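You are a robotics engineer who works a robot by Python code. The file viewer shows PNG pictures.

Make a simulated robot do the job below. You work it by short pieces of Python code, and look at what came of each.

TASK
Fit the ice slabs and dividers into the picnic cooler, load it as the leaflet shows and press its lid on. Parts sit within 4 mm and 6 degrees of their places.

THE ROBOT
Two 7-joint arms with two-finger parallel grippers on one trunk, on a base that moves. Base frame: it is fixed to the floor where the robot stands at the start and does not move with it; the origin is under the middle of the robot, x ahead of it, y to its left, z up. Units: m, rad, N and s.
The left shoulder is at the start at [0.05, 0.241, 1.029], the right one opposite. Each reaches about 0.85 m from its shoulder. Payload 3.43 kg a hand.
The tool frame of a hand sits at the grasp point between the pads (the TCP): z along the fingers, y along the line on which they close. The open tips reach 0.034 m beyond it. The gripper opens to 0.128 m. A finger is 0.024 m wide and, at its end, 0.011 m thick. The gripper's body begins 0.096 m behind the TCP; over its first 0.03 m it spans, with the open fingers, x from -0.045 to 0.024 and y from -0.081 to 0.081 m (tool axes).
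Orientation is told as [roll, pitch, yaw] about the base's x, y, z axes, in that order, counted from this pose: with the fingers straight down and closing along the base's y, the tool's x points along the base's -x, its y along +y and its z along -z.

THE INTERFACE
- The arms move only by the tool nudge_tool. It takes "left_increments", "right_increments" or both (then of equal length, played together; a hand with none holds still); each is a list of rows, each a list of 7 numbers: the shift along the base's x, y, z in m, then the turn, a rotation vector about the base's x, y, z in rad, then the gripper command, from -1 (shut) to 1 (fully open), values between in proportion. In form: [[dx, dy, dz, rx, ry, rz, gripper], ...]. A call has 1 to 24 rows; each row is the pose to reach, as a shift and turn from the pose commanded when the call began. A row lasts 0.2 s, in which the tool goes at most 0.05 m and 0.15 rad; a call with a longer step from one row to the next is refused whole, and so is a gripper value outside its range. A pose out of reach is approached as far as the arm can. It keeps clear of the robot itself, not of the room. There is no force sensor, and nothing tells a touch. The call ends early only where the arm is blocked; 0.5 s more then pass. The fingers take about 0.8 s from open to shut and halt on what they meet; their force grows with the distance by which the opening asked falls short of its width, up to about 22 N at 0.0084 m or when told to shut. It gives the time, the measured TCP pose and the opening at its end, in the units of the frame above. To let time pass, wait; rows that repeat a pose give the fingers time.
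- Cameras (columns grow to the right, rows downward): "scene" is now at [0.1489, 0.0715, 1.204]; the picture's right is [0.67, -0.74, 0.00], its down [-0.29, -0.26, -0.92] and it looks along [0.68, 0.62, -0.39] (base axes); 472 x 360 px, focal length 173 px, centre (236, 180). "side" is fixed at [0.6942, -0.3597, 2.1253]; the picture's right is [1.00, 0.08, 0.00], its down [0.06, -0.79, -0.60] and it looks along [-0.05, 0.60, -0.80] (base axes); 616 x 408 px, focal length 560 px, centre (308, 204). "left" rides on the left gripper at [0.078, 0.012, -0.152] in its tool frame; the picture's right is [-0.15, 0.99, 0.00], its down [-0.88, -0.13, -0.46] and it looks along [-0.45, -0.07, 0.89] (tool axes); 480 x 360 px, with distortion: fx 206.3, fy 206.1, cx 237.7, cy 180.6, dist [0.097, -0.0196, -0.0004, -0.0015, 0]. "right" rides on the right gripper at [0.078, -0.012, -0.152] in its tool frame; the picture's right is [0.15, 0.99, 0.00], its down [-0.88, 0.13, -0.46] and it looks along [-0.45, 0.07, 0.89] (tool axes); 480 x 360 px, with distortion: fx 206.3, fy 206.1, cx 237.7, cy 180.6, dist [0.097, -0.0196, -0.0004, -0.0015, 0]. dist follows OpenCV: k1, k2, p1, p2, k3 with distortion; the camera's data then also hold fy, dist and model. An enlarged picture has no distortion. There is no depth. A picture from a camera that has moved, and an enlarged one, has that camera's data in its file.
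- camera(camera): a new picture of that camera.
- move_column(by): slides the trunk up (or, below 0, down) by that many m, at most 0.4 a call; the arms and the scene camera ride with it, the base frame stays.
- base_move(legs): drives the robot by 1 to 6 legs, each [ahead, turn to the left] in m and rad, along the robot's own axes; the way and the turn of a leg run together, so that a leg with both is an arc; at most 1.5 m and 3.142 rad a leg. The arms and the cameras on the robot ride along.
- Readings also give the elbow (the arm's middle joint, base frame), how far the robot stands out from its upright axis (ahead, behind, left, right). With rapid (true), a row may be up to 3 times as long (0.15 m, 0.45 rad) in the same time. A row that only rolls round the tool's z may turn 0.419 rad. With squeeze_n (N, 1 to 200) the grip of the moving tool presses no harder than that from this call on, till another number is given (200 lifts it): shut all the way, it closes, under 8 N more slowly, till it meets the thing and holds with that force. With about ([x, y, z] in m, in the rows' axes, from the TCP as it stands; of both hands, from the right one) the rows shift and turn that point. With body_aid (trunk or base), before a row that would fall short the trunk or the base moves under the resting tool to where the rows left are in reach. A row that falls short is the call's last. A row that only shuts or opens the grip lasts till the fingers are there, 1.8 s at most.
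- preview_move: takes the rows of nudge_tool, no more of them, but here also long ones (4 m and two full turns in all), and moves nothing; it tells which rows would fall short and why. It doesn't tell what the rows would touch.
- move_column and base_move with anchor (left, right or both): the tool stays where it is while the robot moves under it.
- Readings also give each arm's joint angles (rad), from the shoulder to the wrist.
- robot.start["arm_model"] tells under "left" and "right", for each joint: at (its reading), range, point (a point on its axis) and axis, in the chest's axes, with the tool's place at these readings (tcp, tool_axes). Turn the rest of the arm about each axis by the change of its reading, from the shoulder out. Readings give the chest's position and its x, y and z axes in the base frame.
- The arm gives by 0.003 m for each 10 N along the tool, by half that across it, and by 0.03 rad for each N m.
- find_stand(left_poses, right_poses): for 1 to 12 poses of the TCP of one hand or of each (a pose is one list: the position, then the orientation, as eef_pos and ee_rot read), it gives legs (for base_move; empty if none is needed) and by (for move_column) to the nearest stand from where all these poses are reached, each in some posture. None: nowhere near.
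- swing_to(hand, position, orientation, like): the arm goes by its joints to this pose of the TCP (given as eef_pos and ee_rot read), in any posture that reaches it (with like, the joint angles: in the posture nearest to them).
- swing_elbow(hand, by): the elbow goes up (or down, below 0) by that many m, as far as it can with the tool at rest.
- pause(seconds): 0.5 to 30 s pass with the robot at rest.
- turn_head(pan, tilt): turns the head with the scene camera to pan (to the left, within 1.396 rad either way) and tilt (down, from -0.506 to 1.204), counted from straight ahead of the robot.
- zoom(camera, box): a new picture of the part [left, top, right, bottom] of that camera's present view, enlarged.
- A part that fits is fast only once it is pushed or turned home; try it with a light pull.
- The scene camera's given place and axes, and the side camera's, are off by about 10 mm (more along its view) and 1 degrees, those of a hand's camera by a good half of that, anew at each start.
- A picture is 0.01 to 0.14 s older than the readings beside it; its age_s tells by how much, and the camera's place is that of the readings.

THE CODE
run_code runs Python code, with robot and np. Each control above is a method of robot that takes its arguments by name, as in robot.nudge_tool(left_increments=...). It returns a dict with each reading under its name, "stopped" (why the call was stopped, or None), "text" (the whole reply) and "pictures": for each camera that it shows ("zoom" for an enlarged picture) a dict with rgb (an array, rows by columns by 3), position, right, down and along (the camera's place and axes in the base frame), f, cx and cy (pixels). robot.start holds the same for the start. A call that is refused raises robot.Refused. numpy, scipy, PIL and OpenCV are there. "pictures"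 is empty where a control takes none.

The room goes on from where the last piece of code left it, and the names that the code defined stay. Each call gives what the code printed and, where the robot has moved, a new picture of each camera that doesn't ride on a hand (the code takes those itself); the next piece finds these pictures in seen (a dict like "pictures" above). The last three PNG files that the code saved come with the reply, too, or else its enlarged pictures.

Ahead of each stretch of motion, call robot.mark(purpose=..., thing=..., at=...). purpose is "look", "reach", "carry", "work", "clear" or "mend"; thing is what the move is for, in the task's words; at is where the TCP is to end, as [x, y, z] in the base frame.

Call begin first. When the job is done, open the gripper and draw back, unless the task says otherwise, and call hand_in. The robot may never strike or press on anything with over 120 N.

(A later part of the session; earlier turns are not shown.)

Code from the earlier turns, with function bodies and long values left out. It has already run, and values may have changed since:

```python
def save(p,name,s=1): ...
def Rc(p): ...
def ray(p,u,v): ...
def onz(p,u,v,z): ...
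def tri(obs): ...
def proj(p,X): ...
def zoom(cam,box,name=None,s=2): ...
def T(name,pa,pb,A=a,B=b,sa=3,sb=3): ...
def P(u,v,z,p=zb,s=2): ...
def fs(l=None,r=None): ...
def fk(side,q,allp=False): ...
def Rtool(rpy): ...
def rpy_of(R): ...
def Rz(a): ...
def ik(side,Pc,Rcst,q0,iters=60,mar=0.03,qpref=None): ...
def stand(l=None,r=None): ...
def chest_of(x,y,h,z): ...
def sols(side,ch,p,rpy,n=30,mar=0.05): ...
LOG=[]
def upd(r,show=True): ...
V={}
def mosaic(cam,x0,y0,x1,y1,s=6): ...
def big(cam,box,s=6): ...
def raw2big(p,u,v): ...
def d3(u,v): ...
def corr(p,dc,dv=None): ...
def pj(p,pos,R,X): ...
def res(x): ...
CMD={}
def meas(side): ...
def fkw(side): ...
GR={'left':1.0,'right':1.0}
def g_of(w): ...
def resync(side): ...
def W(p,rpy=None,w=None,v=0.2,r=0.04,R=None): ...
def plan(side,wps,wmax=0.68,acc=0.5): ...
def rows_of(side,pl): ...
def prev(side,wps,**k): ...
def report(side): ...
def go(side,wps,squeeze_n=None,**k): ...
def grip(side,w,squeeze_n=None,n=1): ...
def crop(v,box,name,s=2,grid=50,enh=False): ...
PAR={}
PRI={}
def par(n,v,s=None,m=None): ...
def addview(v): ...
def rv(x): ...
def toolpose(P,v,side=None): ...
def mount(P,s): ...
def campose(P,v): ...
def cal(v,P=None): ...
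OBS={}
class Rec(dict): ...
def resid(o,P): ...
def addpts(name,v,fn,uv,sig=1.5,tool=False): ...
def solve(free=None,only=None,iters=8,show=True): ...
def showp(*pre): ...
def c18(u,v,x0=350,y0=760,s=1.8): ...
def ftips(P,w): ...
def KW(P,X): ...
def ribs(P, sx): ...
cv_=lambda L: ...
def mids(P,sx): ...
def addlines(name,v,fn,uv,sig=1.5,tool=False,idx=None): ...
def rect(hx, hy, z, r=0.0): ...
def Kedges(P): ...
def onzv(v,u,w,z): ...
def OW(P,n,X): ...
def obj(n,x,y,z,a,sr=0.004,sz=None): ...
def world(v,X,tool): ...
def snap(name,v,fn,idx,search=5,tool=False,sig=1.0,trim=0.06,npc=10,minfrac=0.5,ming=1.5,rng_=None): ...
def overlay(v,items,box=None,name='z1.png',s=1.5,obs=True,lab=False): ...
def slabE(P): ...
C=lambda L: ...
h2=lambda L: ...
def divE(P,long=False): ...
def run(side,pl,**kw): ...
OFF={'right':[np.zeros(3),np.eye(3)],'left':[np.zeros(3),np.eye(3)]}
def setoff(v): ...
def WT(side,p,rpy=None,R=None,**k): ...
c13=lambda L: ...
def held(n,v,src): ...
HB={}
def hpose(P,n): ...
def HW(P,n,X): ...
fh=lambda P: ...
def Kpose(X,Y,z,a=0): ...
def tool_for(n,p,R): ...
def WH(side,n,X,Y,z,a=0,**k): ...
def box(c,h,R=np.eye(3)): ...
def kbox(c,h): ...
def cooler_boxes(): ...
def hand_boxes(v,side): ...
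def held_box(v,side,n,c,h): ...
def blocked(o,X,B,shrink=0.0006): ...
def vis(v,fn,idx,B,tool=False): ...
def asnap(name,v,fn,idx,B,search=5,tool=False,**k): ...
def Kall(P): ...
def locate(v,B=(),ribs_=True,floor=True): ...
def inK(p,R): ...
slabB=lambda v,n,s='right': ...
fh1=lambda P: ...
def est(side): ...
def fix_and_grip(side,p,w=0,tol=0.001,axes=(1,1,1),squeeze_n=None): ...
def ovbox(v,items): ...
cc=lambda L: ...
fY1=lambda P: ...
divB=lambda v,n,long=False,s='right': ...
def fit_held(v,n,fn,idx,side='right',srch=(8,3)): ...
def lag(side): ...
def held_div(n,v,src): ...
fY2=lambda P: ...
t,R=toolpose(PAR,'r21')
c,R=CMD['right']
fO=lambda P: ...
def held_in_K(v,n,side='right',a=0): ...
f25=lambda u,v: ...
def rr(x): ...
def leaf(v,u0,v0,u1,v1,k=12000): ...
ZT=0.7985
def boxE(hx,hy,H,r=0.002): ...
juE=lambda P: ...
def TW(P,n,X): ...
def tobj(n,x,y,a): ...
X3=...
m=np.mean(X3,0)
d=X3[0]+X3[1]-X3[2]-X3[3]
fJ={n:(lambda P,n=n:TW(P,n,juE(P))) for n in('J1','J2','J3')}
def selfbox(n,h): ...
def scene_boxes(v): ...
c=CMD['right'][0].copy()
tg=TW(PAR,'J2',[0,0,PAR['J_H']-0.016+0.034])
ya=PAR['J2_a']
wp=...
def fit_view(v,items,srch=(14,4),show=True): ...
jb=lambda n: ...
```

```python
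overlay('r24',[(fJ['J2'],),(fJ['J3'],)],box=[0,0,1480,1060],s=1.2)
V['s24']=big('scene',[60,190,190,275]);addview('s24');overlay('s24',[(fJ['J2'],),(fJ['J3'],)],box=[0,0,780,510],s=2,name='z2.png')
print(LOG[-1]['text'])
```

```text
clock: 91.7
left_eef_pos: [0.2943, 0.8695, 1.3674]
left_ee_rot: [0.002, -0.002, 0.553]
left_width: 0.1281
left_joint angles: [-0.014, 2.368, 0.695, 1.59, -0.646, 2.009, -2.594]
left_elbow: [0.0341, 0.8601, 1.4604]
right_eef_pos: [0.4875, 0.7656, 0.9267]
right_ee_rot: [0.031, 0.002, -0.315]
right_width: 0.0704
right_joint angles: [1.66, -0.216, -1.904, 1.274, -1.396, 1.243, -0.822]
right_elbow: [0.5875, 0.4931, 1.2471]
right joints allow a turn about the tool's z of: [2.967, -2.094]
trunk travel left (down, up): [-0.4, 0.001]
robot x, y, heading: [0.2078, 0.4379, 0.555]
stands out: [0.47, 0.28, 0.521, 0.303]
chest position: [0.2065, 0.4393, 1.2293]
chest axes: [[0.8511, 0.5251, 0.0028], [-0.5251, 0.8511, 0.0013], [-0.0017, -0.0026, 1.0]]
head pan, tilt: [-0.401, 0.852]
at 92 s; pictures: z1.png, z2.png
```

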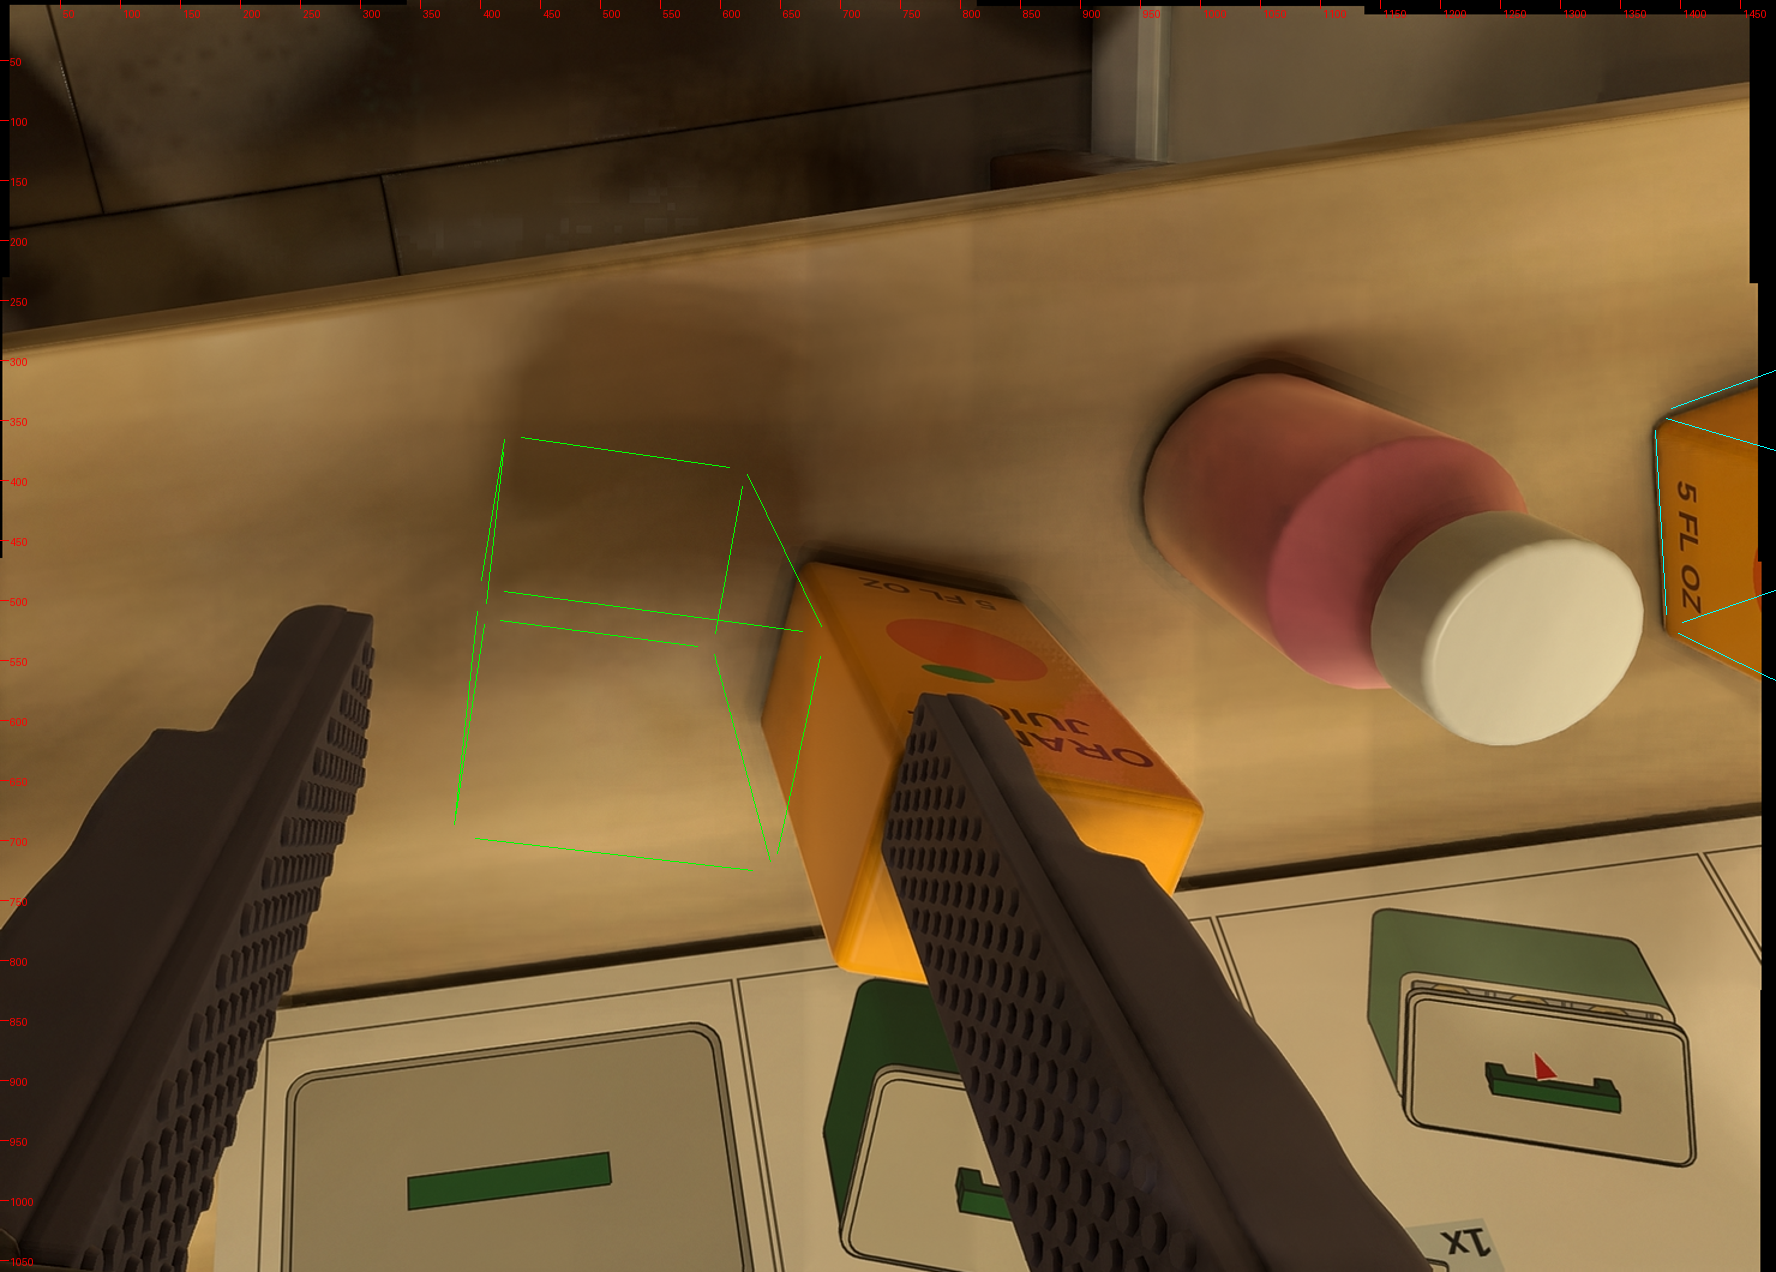

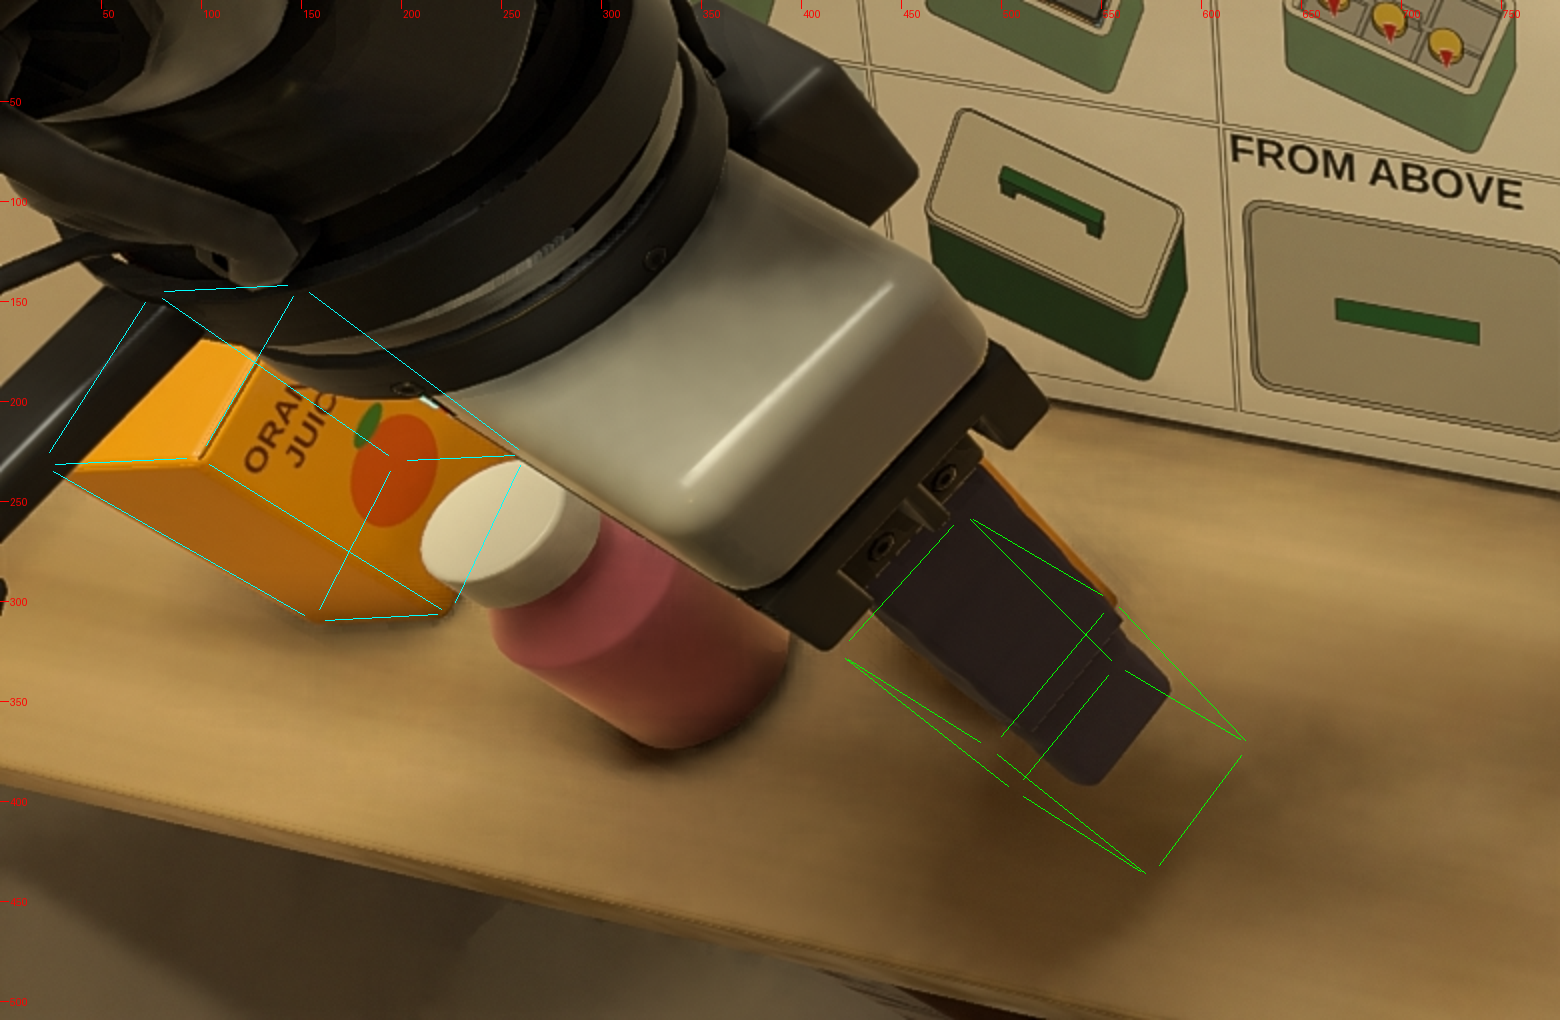

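```python
sv=CMD['right'],GR['right'];CMD['right']=[c.copy(),Rtool([0.003,0.001,-1.609])];GR['right']=g_of(0.021)
for p,R,g in plan('right',wp): print(p,rpy_of(R).round(2),round((g+1)*0.064,4))
CMD['right'],GR['right']=sv
for n in list(OBS):
    if n.startswith('J2e@'): pass
tobj('J2b',.519,.816,-.35);fJ['J2b']=lambda P:TW(P,'J2b',juE(P))
c12=lambda L:[c18(u,v,0,0,1.2) for u,v in L]
addlines('J2b@r24','r24',fJ['J2b'],c12([(815,563),(1010,597),(801,572),(764,712),(765,730),(834,955),(1028,606),(1195,797),(1202,822),(1176,885),(850,972),(920,982)]),2,idx=[4,6,10,9,3,1])
solve(free=lambda k:k.startswith('J2b'),show=False);showp('J2b');print(resid(OBS['J2b@r24'],PAR).round(1))
t,R=toolpose(PAR,'r24');print('top in tool',R.T@(TW(PAR,'J2b',[0,0,PAR['J_H']])-t))
overlay('r24',[(fJ['J2b'],)],box=[500,350,1200,900],s=2)
```

```text
[0.7004 0.4498 0.9004] [ 0.    0.   -1.61] 0.021
[0.7004 0.4498 0.9196] [ 0.    0.   -1.61] 0.021
[0.6999 0.4503 0.943 ] [ 0.    0.   -1.61] 0.021
[0.699  0.4513 0.9802] [ 0.    0.   -1.61] 0.021
[0.6976 0.4527 1.0186] [ 0.    0.   -1.61] 0.021
[0.6856 0.4703 1.0391] [ 0.    0.   -1.54] 0.0239
[0.6646 0.5014 1.0378] [ 0.    0.   -1.41] 0.0294
[0.6432 0.5331 1.0356] [ 0.    0.   -1.28] 0.0349
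[0.6218 0.5648 1.0334] [ 0.    0.   -1.15] 0.0404
[0.6004 0.5964 1.0313] [ 0.    0.   -1.02] 0.0459
[0.579  0.6281 1.0291] [ 0.   -0.   -0.88] 0.0514
[0.5576 0.6598 1.0269] [ 0.   -0.   -0.75] 0.0569
[0.5362 0.6915 1.0248] [ 0.   -0.   -0.62] 0.0624
[0.5151 0.7228 1.0221] [ 0.   -0.   -0.49] 0.0679
[0.5018 0.7429 1.011 ] [ 0.    0.   -0.39] 0.072
[0.4934 0.756  0.9871] [ 0.    0.   -0.36] 0.072
[0.4889 0.7635 0.9602] [ 0.    0.   -0.33] 0.072
[0.4871 0.7664 0.945 ] [ 0.    0.   -0.31] 0.072
[0.487  0.7667 0.9334] [ 0.    0.   -0.31] 0.072
[0.487  0.7667 0.9219] [ 0.    0.   -0.31] 0.072
[0.487  0.7667 0.9139] [ 0.    0.   -0.31] 0.072
J2b_x=519.7±0.2, J2b_y=816.0±0.2, J2b_a=-361.0±10.4
[ 1.2  0.2 -1.2 -0.7 -1.9 -1.4  0.6  2.9  1.3  1.2 -0.7 -1. ]
top in tool [-0.015   0.0568  0.0335]
at 92 s; pictures: z1.png
```

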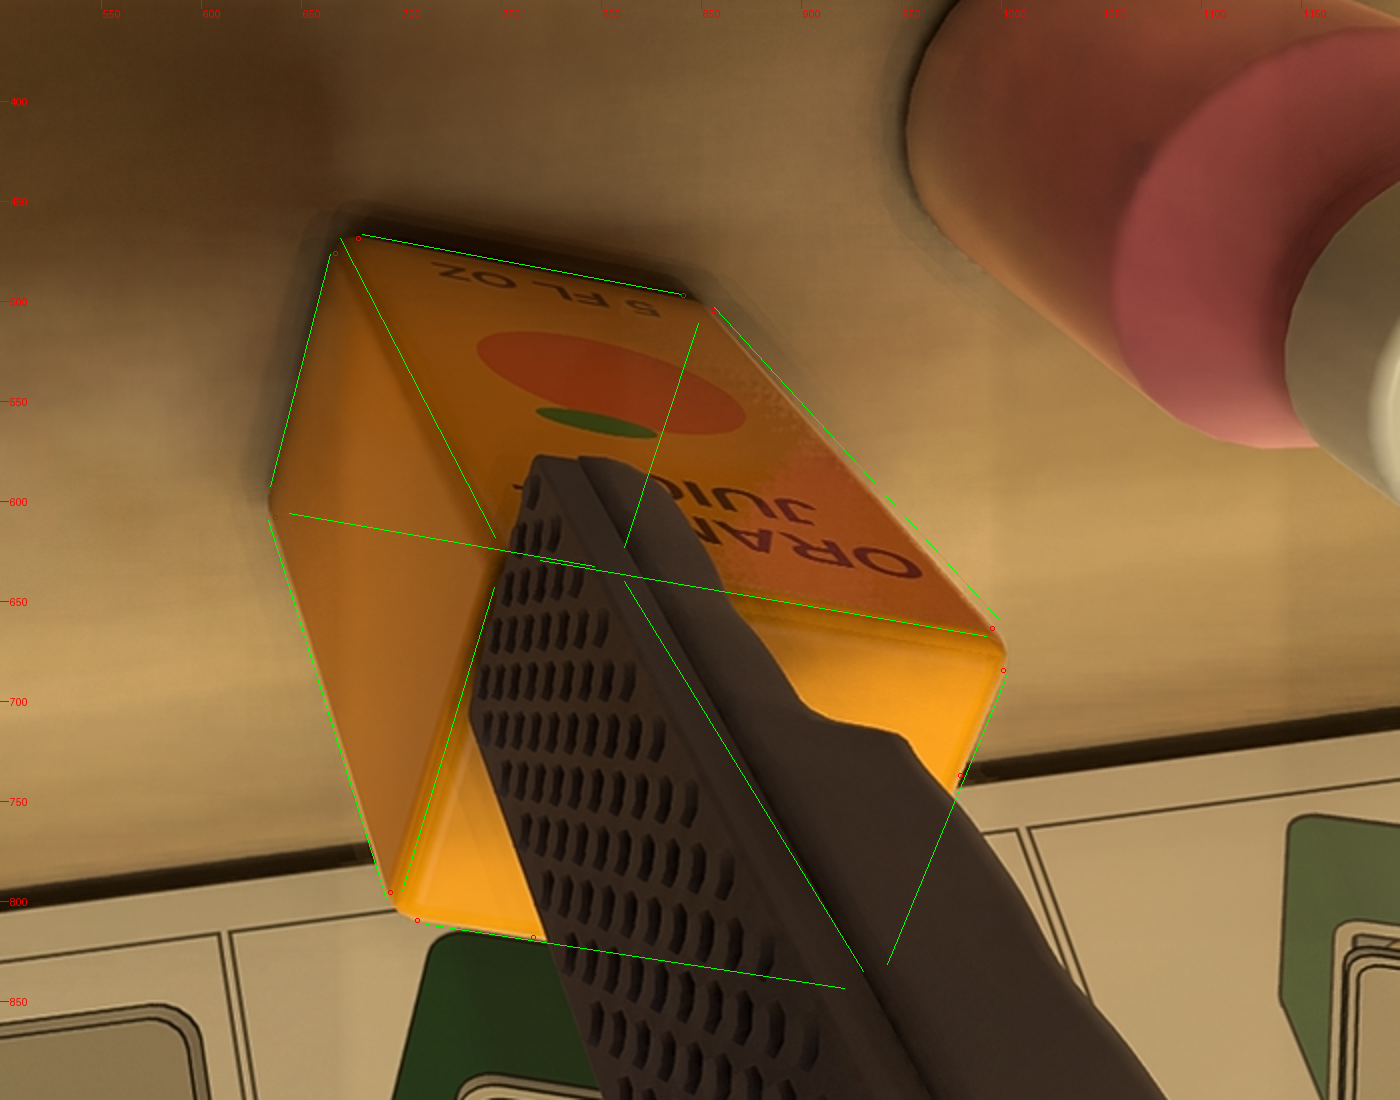

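```python
tg=TW(PAR,'J2b',[0,0,PAR['J_H']-0.016+0.034]);ya=PAR['J2b_a']
robot.mark(purpose='mend',thing='juice box',at=[round(float(x),3) for x in tg])
c=CMD['right'][0].copy()
wp=[W(c+[0,0,0.05],v=0.08,r=0.015),WT('right',tg+[0,0,0.045],[0,0,ya],v=0.12)]
prev('right',wp+[WT('right',tg)]);go('right',wp)
V['r25']=big('right',[150,60,400,240]);addview('r25')
overlay('r25',[(fJ['J2b'],),(fJ['J3'],)],box=[0,0,1480,1060],s=1.2)
```

```text
8 rows: right hand would fall short: row 6, 7, 8 (row 6: the arm would meet the robot's body; short by 0.014 m and 0.017 rad; no clear posture reaches the last pose from here; it does with the base 0.1 m ahead and 0.0 to the left; it does with the tool turned by [0.244, 0.105, 0.0] rad about the base axes; with body_aid the robot looks for a place from which the rows are in reach)
!! None ["right hand out of reach, approached as far as the arm can: row 6 (row 6: the arm would meet the robot's body; short by 0.011 m and 0.0 rad)"]
right t 93.4 cmd [0.5197 0.8163 0.9589] [ 0.     0.    -0.361] | err mm [ -9.6 -13.5   1.5] fk [ -9.5 -13.6   1.3] mrad [-3.4  2.3 21. ] | w 0.0718 
   q [1.665, -0.318, -1.845, 0.977, -1.319, 1.375, -0.993] elbow [0.5622, 0.512, 1.2483] chest [0.2086, 0.4419, 1.2286]
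at 93 s; pictures: scene, side, z1.png
```

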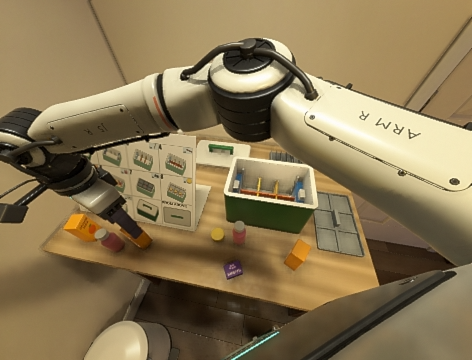

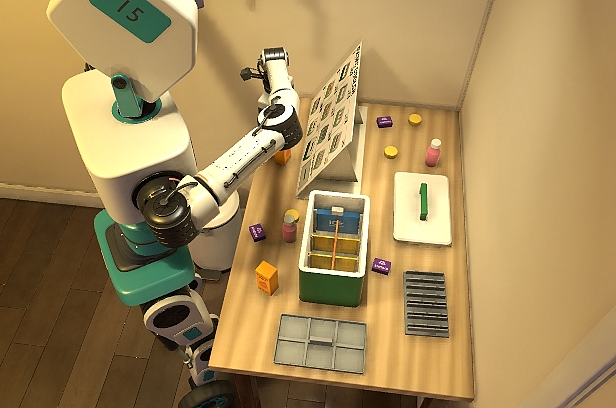

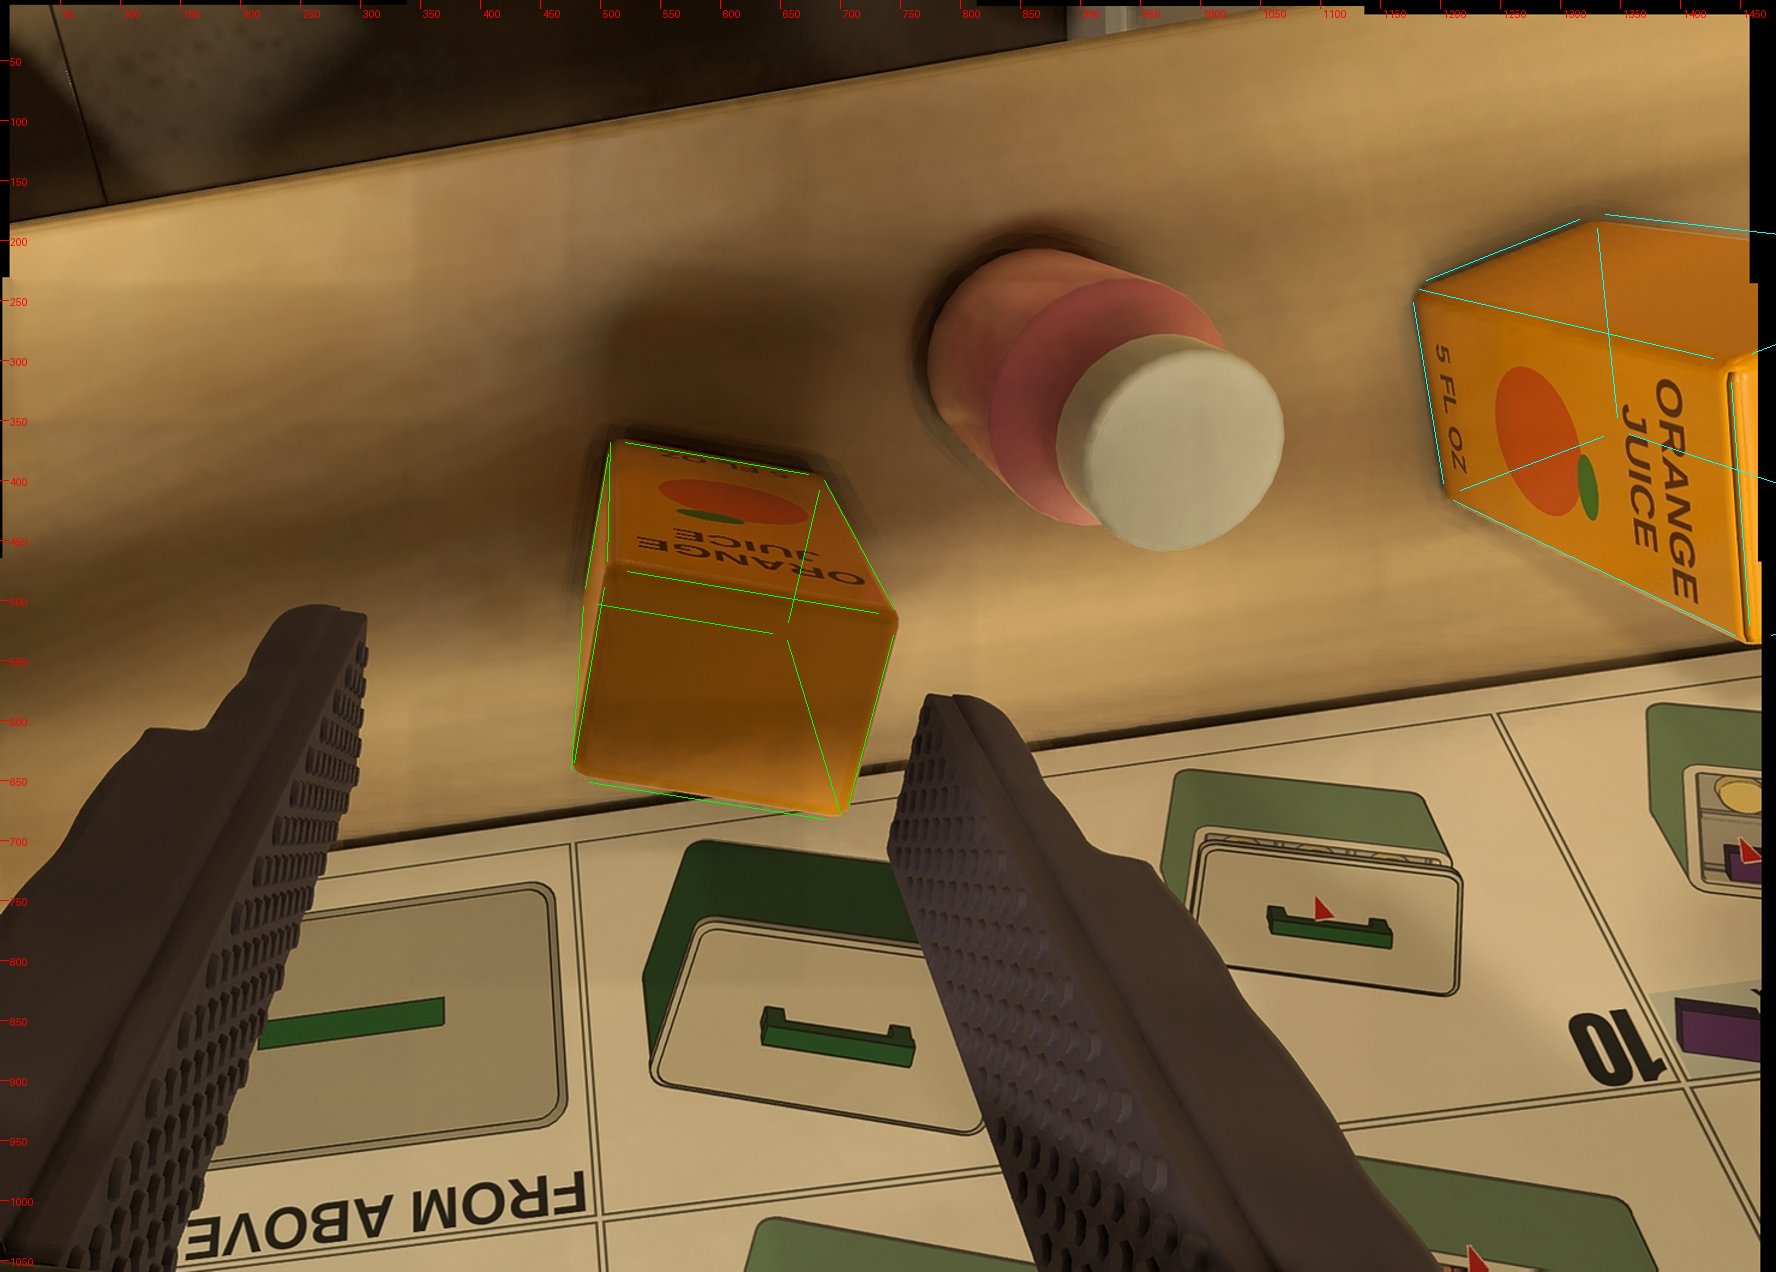

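```python
for n in list(OBS):
    if n.startswith('J2b@'): OBS.pop(n)
for s_ in(8,4):
    asnap('J2be@r25','r25',fJ['J2b'],range(12),scene_boxes('r25')+jb('J2b'),s_,sig=1.5,minfrac=.6);asnap('J3e@r25','r25',fJ['J3'],range(12),scene_boxes('r25')+jb('J3'),s_,sig=1.5,minfrac=.6);solve(show=False)
showp('J2b','J3');print(OBS['J2be@r25']['idx'],resid(OBS['J2be@r25'],PAR).round(1))
def tip_pose(tip,rpy):
    R=Rtool(rpy);return np.array(tip)-0.034*R[:,2]
ya=PAR['J2b_a']
for th in(0.12,0.17,0.22,0.27):
    rpy=[0,th,ya];tg=tip_pose(TW(PAR,'J2b',[-0.001,0,PAR['J_H']-0.014]),rpy)
    p,R=tg+[0,0,0.15],Rtool(rpy)
    print(th,end=' ');prev('right',[WT('right',tg+[0,0,0.03],rpy,v=0.1,r=0.008),WT('right',tg,v=0.06),WT('right',tg+[0,0,0.05]),WT('right',tg+[0.02,-0.08,0.17]),WT('right',[0.73,0.45,1.1],[0,th,-0.035]),WT('right',[0.73,0.45,0.93])])
```

```text
J2b_x=518.4±0.6, J2b_y=815.8±0.6, J2b_a=-361.0±5.8
J3_x=515.1±0.6, J3_y=982.8±0.6, J3_a=-1388.8±6.4
[ 0  1  2  3  4  6  8  9 10] [-0.6 -0.1 -0.4 -0.2  0.2  0.6 -2.  -1.6  0.1  0.5 -0.1  0.   0.7  0.4  0.4  0.8 -0.  -0.4]
0.12 23 rows: every row is in reach
0.17 24 rows: every row is in reach
0.22 24 rows: every row is in reach
0.27 24 rows: every row is in reach
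at 93 s; pictures: scene, side
```

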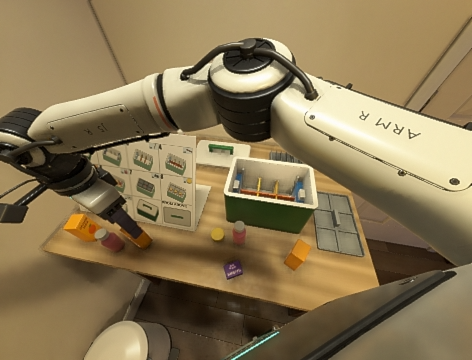

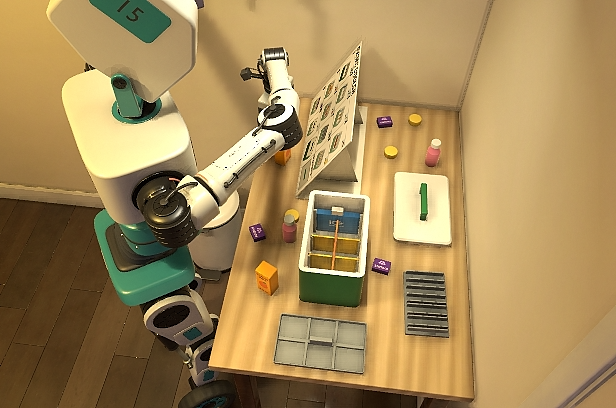

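```python
th=0.17;rpy=[0,th,ya];tg=tip_pose(TW(PAR,'J2b',[-0.001,0,PAR['J_H']-0.015]),rpy)
robot.mark(purpose='reach',thing='juice box',at=[round(float(x),3) for x in tg])
OFF['right']=[np.zeros(3),np.eye(3)]
go('right',[WT('right',tg+[0,0,0.028],rpy,v=0.1)])
e=est('right')[0]-CMD['right'][0];print(e)
if np.abs(e).max()<0.004:
    go('right',[WT('right',tg-e*0.6,v=0.06)])
    V['r26']=big('right',[150,60,400,240]);addview('r26');fit_view('r26',[('J2b',fJ['J2b'],range(12),jb('J2b'))]);setoff('r26')
    t,R=toolpose(PAR,'r26');print('top in tool',R.T@(TW(PAR,'J2b',[0,0,PAR['J_H']])-t))
    overlay('r26',[(fJ['J2b'],)],box=[200,200,1000,900],s=1.5)
```

```text
right t 94.4 cmd [0.5229 0.8141 0.9413] [ 0.     0.17  -0.361] | err mm [ 0.5 -2.3 -0. ] fk [ 0.6 -2.6 -0.4] mrad [ 3.5 -4.5 -1.8] | w 0.0718 
   q [1.571, -0.257, -1.799, 0.901, -1.278, 1.314, -1.114] elbow [0.5773, 0.5009, 1.2235] chest [0.2086, 0.4421, 1.2286]
[ 0.0006 -0.0024 -0.0002]
right t 95.3 cmd [0.5225 0.8155 0.9134] [ 0.     0.17  -0.361] | err mm [ 0.3 -2.2  0.9] fk [-0.4 -2.5 -0.3] mrad [ 1.  -5.7 -1.5] | w 0.0718 
   q [1.517, -0.279, -1.826, 0.859, -1.3, 1.281, -1.133] elbow [0.5723, 0.505, 1.2074] chest [0.2086, 0.4422, 1.2286]
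J2b (array([0, 1, 2, 3, 4, 8, 9]), array([-1. , -0.6,  0.4,  0.9,  0.6,  0.8, -1.7, -0.5, -0.8, -0.3, -0.8, -0.6,  1.1,  1.6]))
true-cmd mm [-1.1 -2.6 -0.3] mrad [ 0.8 -5.5 -1. ]
top in tool [0.0007 0.0015 0.0187]
at 95 s; pictures: scene, side, z1.png
```

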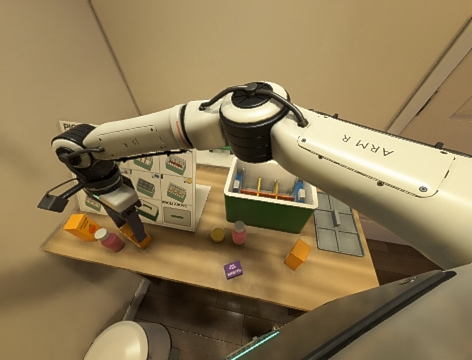

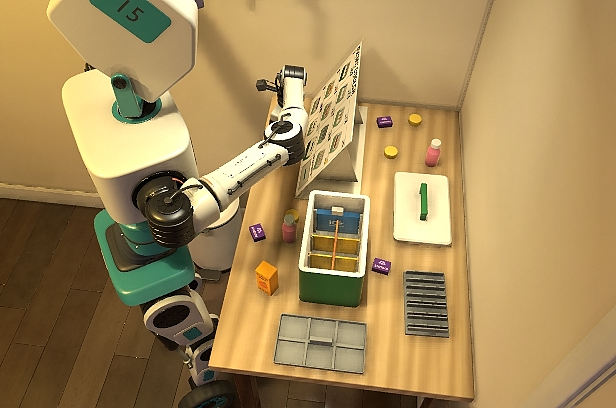

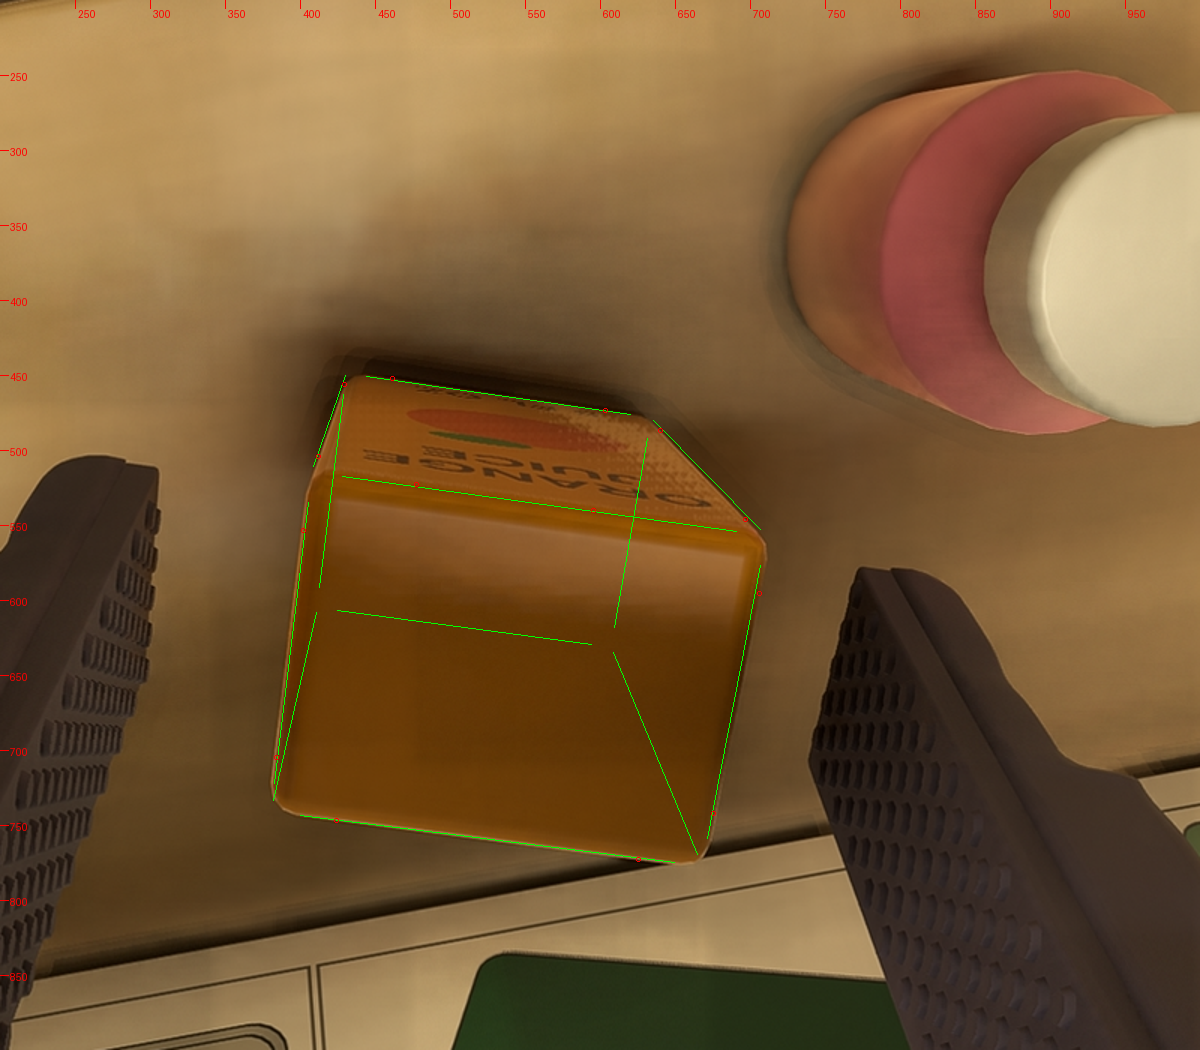

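```python
def held_from(n,v,pw,Rw,side=None,sp=0.0008,sr=0.01):
    t,R=toolpose(PAR,v,side);HB[n]=R.T@Rw;p=R.T@(pw-t)
    for k,x in zip('xyz',p): par(n+'_'+k,x,sp)
    for k in('rx','ry','a'): par(n+'_'+k,0,sr)
    PAR[n+'_y']=0;PRI[n+'_y']=(0,0.001)
def safe_go(side,wps,**k):
    pl=plan(side,wps);idx=np.unique(np.linspace(0,len(pl)-1,min(24,len(pl))).round().astype(int))
    tx=robot.preview_move(**{side+'_increments':rows_of(side,[pl[i] for i in idx])})['text']
    if 'every row is in reach' not in tx: print('NOT RUN',len(pl),tx);return False
    return run(side,pl,**k)
grip('right',0,squeeze_n=15)
held_from('hJ2','r26',TW(PAR,'J2b',[0,0,0]),Rz(PAR['J2b_a']));fhJ=lambda n:(lambda P:HW(P,n,juE(P)))
OFF['right']=[np.array([0.0003,0,-0.001]),np.eye(3)];zf=PAR['K_z']+PAR['K_zf'];print(zf)
robot.mark(purpose='carry',thing='juice box',at=[round(float(x),3) for x in tool_for('hJ2',*Kpose(.032,0,zf))[0]])
c=CMD['right'][0]
wp=[W(c+[0,0,0.06],v=0.12,r=0.03),W([0.56,0.70,1.105],v=0.2,r=0.06),WH('right','hJ2',.032,0,0.995,v=0.2,r=0.025),WH('right','hJ2',.032,0,0.965,v=0.08)]
if safe_go('right',wp):
    V['r27']=big('right',[90,30,400,240]);addview('r27')
    juB=lambda v,n,s='right':[held_box(v,s,n,[0,0,.047],[.018,.023,.047])]
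    locate('r27',juB('r27','hJ2'));fit_held('r27','hJ2',fhJ('hJ2'),[0,1,4,8,9]);setoff('r27');held_in_K('r27','hJ2')
    overlay('r27',[(Kall,),(fhJ('hJ2'),True)],s=1.0)
```

```text
right t 96.9 cmd [0.5225 0.8155 0.9134] [ 0.     0.17  -0.361] | err mm [ 0.1 -2.7  1.2] fk [ 0.3 -3.2 -0.2] mrad [ 0.6 -6.7 -5.5] | w 0.0458 
   q [1.518, -0.274, -1.826, 0.867, -1.302, 1.278, -1.124] elbow [0.5712, 0.5044, 1.2096] chest [0.2087, 0.4421, 1.2286]
0.8132923973334132
right t 101.0 cmd [0.7358 0.448  1.0788] [ 0.003  0.165 -0.037] | err mm [-0.3 -2.9  1. ] fk [-1.8 -3.   0.3] mrad [ 2.2 -0.2 -4.4] | w 0.0458 
   q [1.812, 0.935, -1.642, 1.655, -1.255, 1.716, -1.803] elbow [0.6666, 0.1629, 1.2736] chest [0.2077, 0.4418, 1.2294]
cooler edges [0, 2, 3, 4, 5, 12, 13, 14, 15, 16, 17, 18, 19, 21, 22, 23, 24, 25, 35] rms 0.78
hJ2 edges [1, 4, 9] [-0.1  0.3 -0.4 -0.5  1.3 -0.3]
hJ2_x=-14.2±0.2, hJ2_y=-1.5±0.4, hJ2_z=112.0±0.7, hJ2_rx=-4.3±6.2, hJ2_ry=-0.2±2.9, hJ2_a=-5.3±5.2
true-cmd mm [-0.8 -2.8  0.5] mrad [ 1.8 -0.3 -5.1]
hJ2 in cooler mm [ 30.4  -4.1 966.5] mrad [ -2.5  -0.4 -10.4]
at 101 s; pictures: scene, side, z1.png
```

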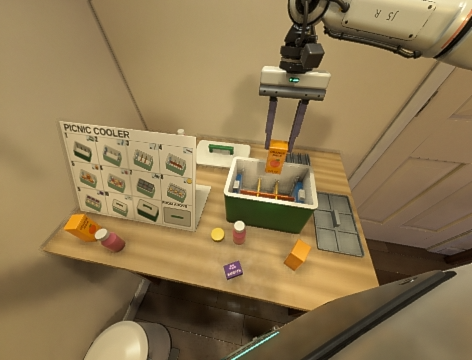

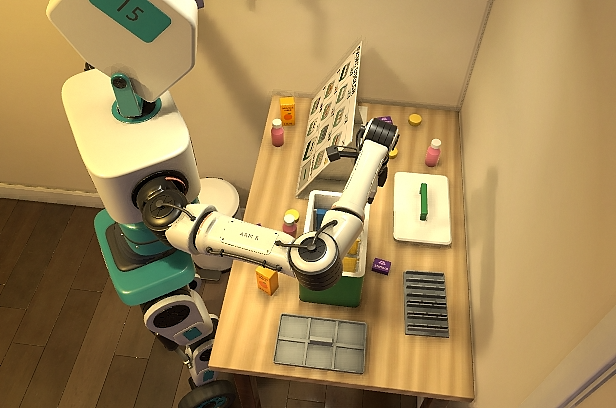

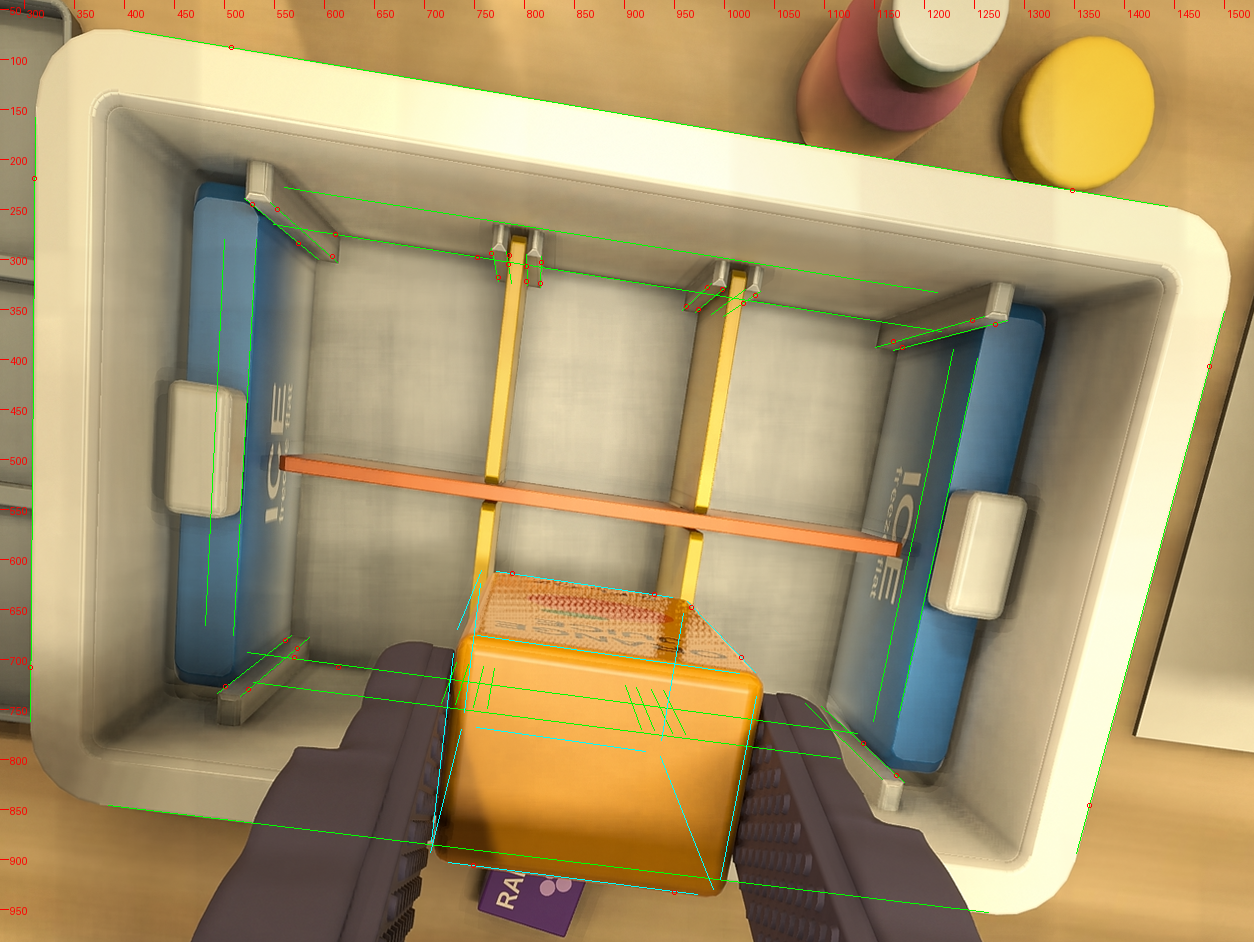

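```python
def square_hold(n):
    """flat faces between flat pads: centred and parallel"""
    t,R=hpose(PAR,n);y=R[:,1];tgt=np.array([0,np.sign(y[1]),0.]);ax=np.cross(y,tgt);HB[n]=rv(ax)@R
    for k in('rx','ry','a'): par(n+'_'+k,0,0.01 if k=='ry' else 0.002)
    PAR[n+'_y']=0;PRI[n+'_y']=(0,0.0003)
square_hold('hJ2');fit_held('r27','hJ2',fhJ('hJ2'),[0,1,4,8,9]);held_in_K('r27','hJ2')
def held_now(side,n,a=0):
    p,R=est(side);t,Rh=hpose(PAR,n);q,r=inK(p+R@t,R@Rh@Rz(-a));print('by readings mm',(q*1e3).round(1),'mrad',(r*1e3).round(1));return q,r
OFF['right'][1]=np.eye(3)
wp=[WH('right','hJ2',.032,0,0.95,v=0.06,r=0.006),WH('right','hJ2',.032,0,zf+0.015,v=0.1),WH('right','hJ2',.032,0,zf+0.003,v=0.04)]
if safe_go('right',wp):
    held_now('right','hJ2')
    V['r28']=big('right',[90,10,400,240]);addview('r28');locate('r28',juB('r28','hJ2'));setoff('r28');held_in_K('r28','hJ2')
    overlay('r28',[(Kall,),(fhJ('hJ2'),True)],s=1.0)
```

```text
hJ2 edges [0, 1, 4, 8] [-1.  -0.9  1.   1.8 -0.5  0.  -0.4 -0. ]
hJ2_x=-13.8±0.2, hJ2_y=0.2±0.1, hJ2_z=110.8±0.6, hJ2_rx=-0.1±1.7, hJ2_ry=-5.5±2.0, hJ2_a=-0.2±1.9
hJ2 in cooler mm [ 30.2  -2.5 967.8] mrad [ 4.4 -5.9 -6.3]
right t 103.3 cmd [0.7383 0.451  0.9273] [ 0.     0.171 -0.036] | err mm [-1.2 -3.4  0.4] fk [ 0.2 -2.9 -0.3] mrad [ 4.6 -6.  -5.6] | w 0.0458 
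   q [1.562, 0.923, -1.768, 1.649, -1.428, 1.405, -1.848] elbow [0.6718, 0.1688, 1.2209] chest [0.2092, 0.442, 1.2265]
by readings mm [ 32.8   0.2 815.9] mrad [ 4.8 -5.8 -5.6]
cooler edges [4, 12, 13, 14, 15, 16, 17, 18, 19, 21, 22, 23, 24, 25, 34, 35] rms 0.6
true-cmd mm [-0.4 -3.1  0.1] mrad [ 4.  -5.2 -7. ]
hJ2 in cooler mm [ 33.    0.3 815.8] mrad [ 4.2 -5.  -7. ]
at 103 s; pictures: scene, side, z1.png
```

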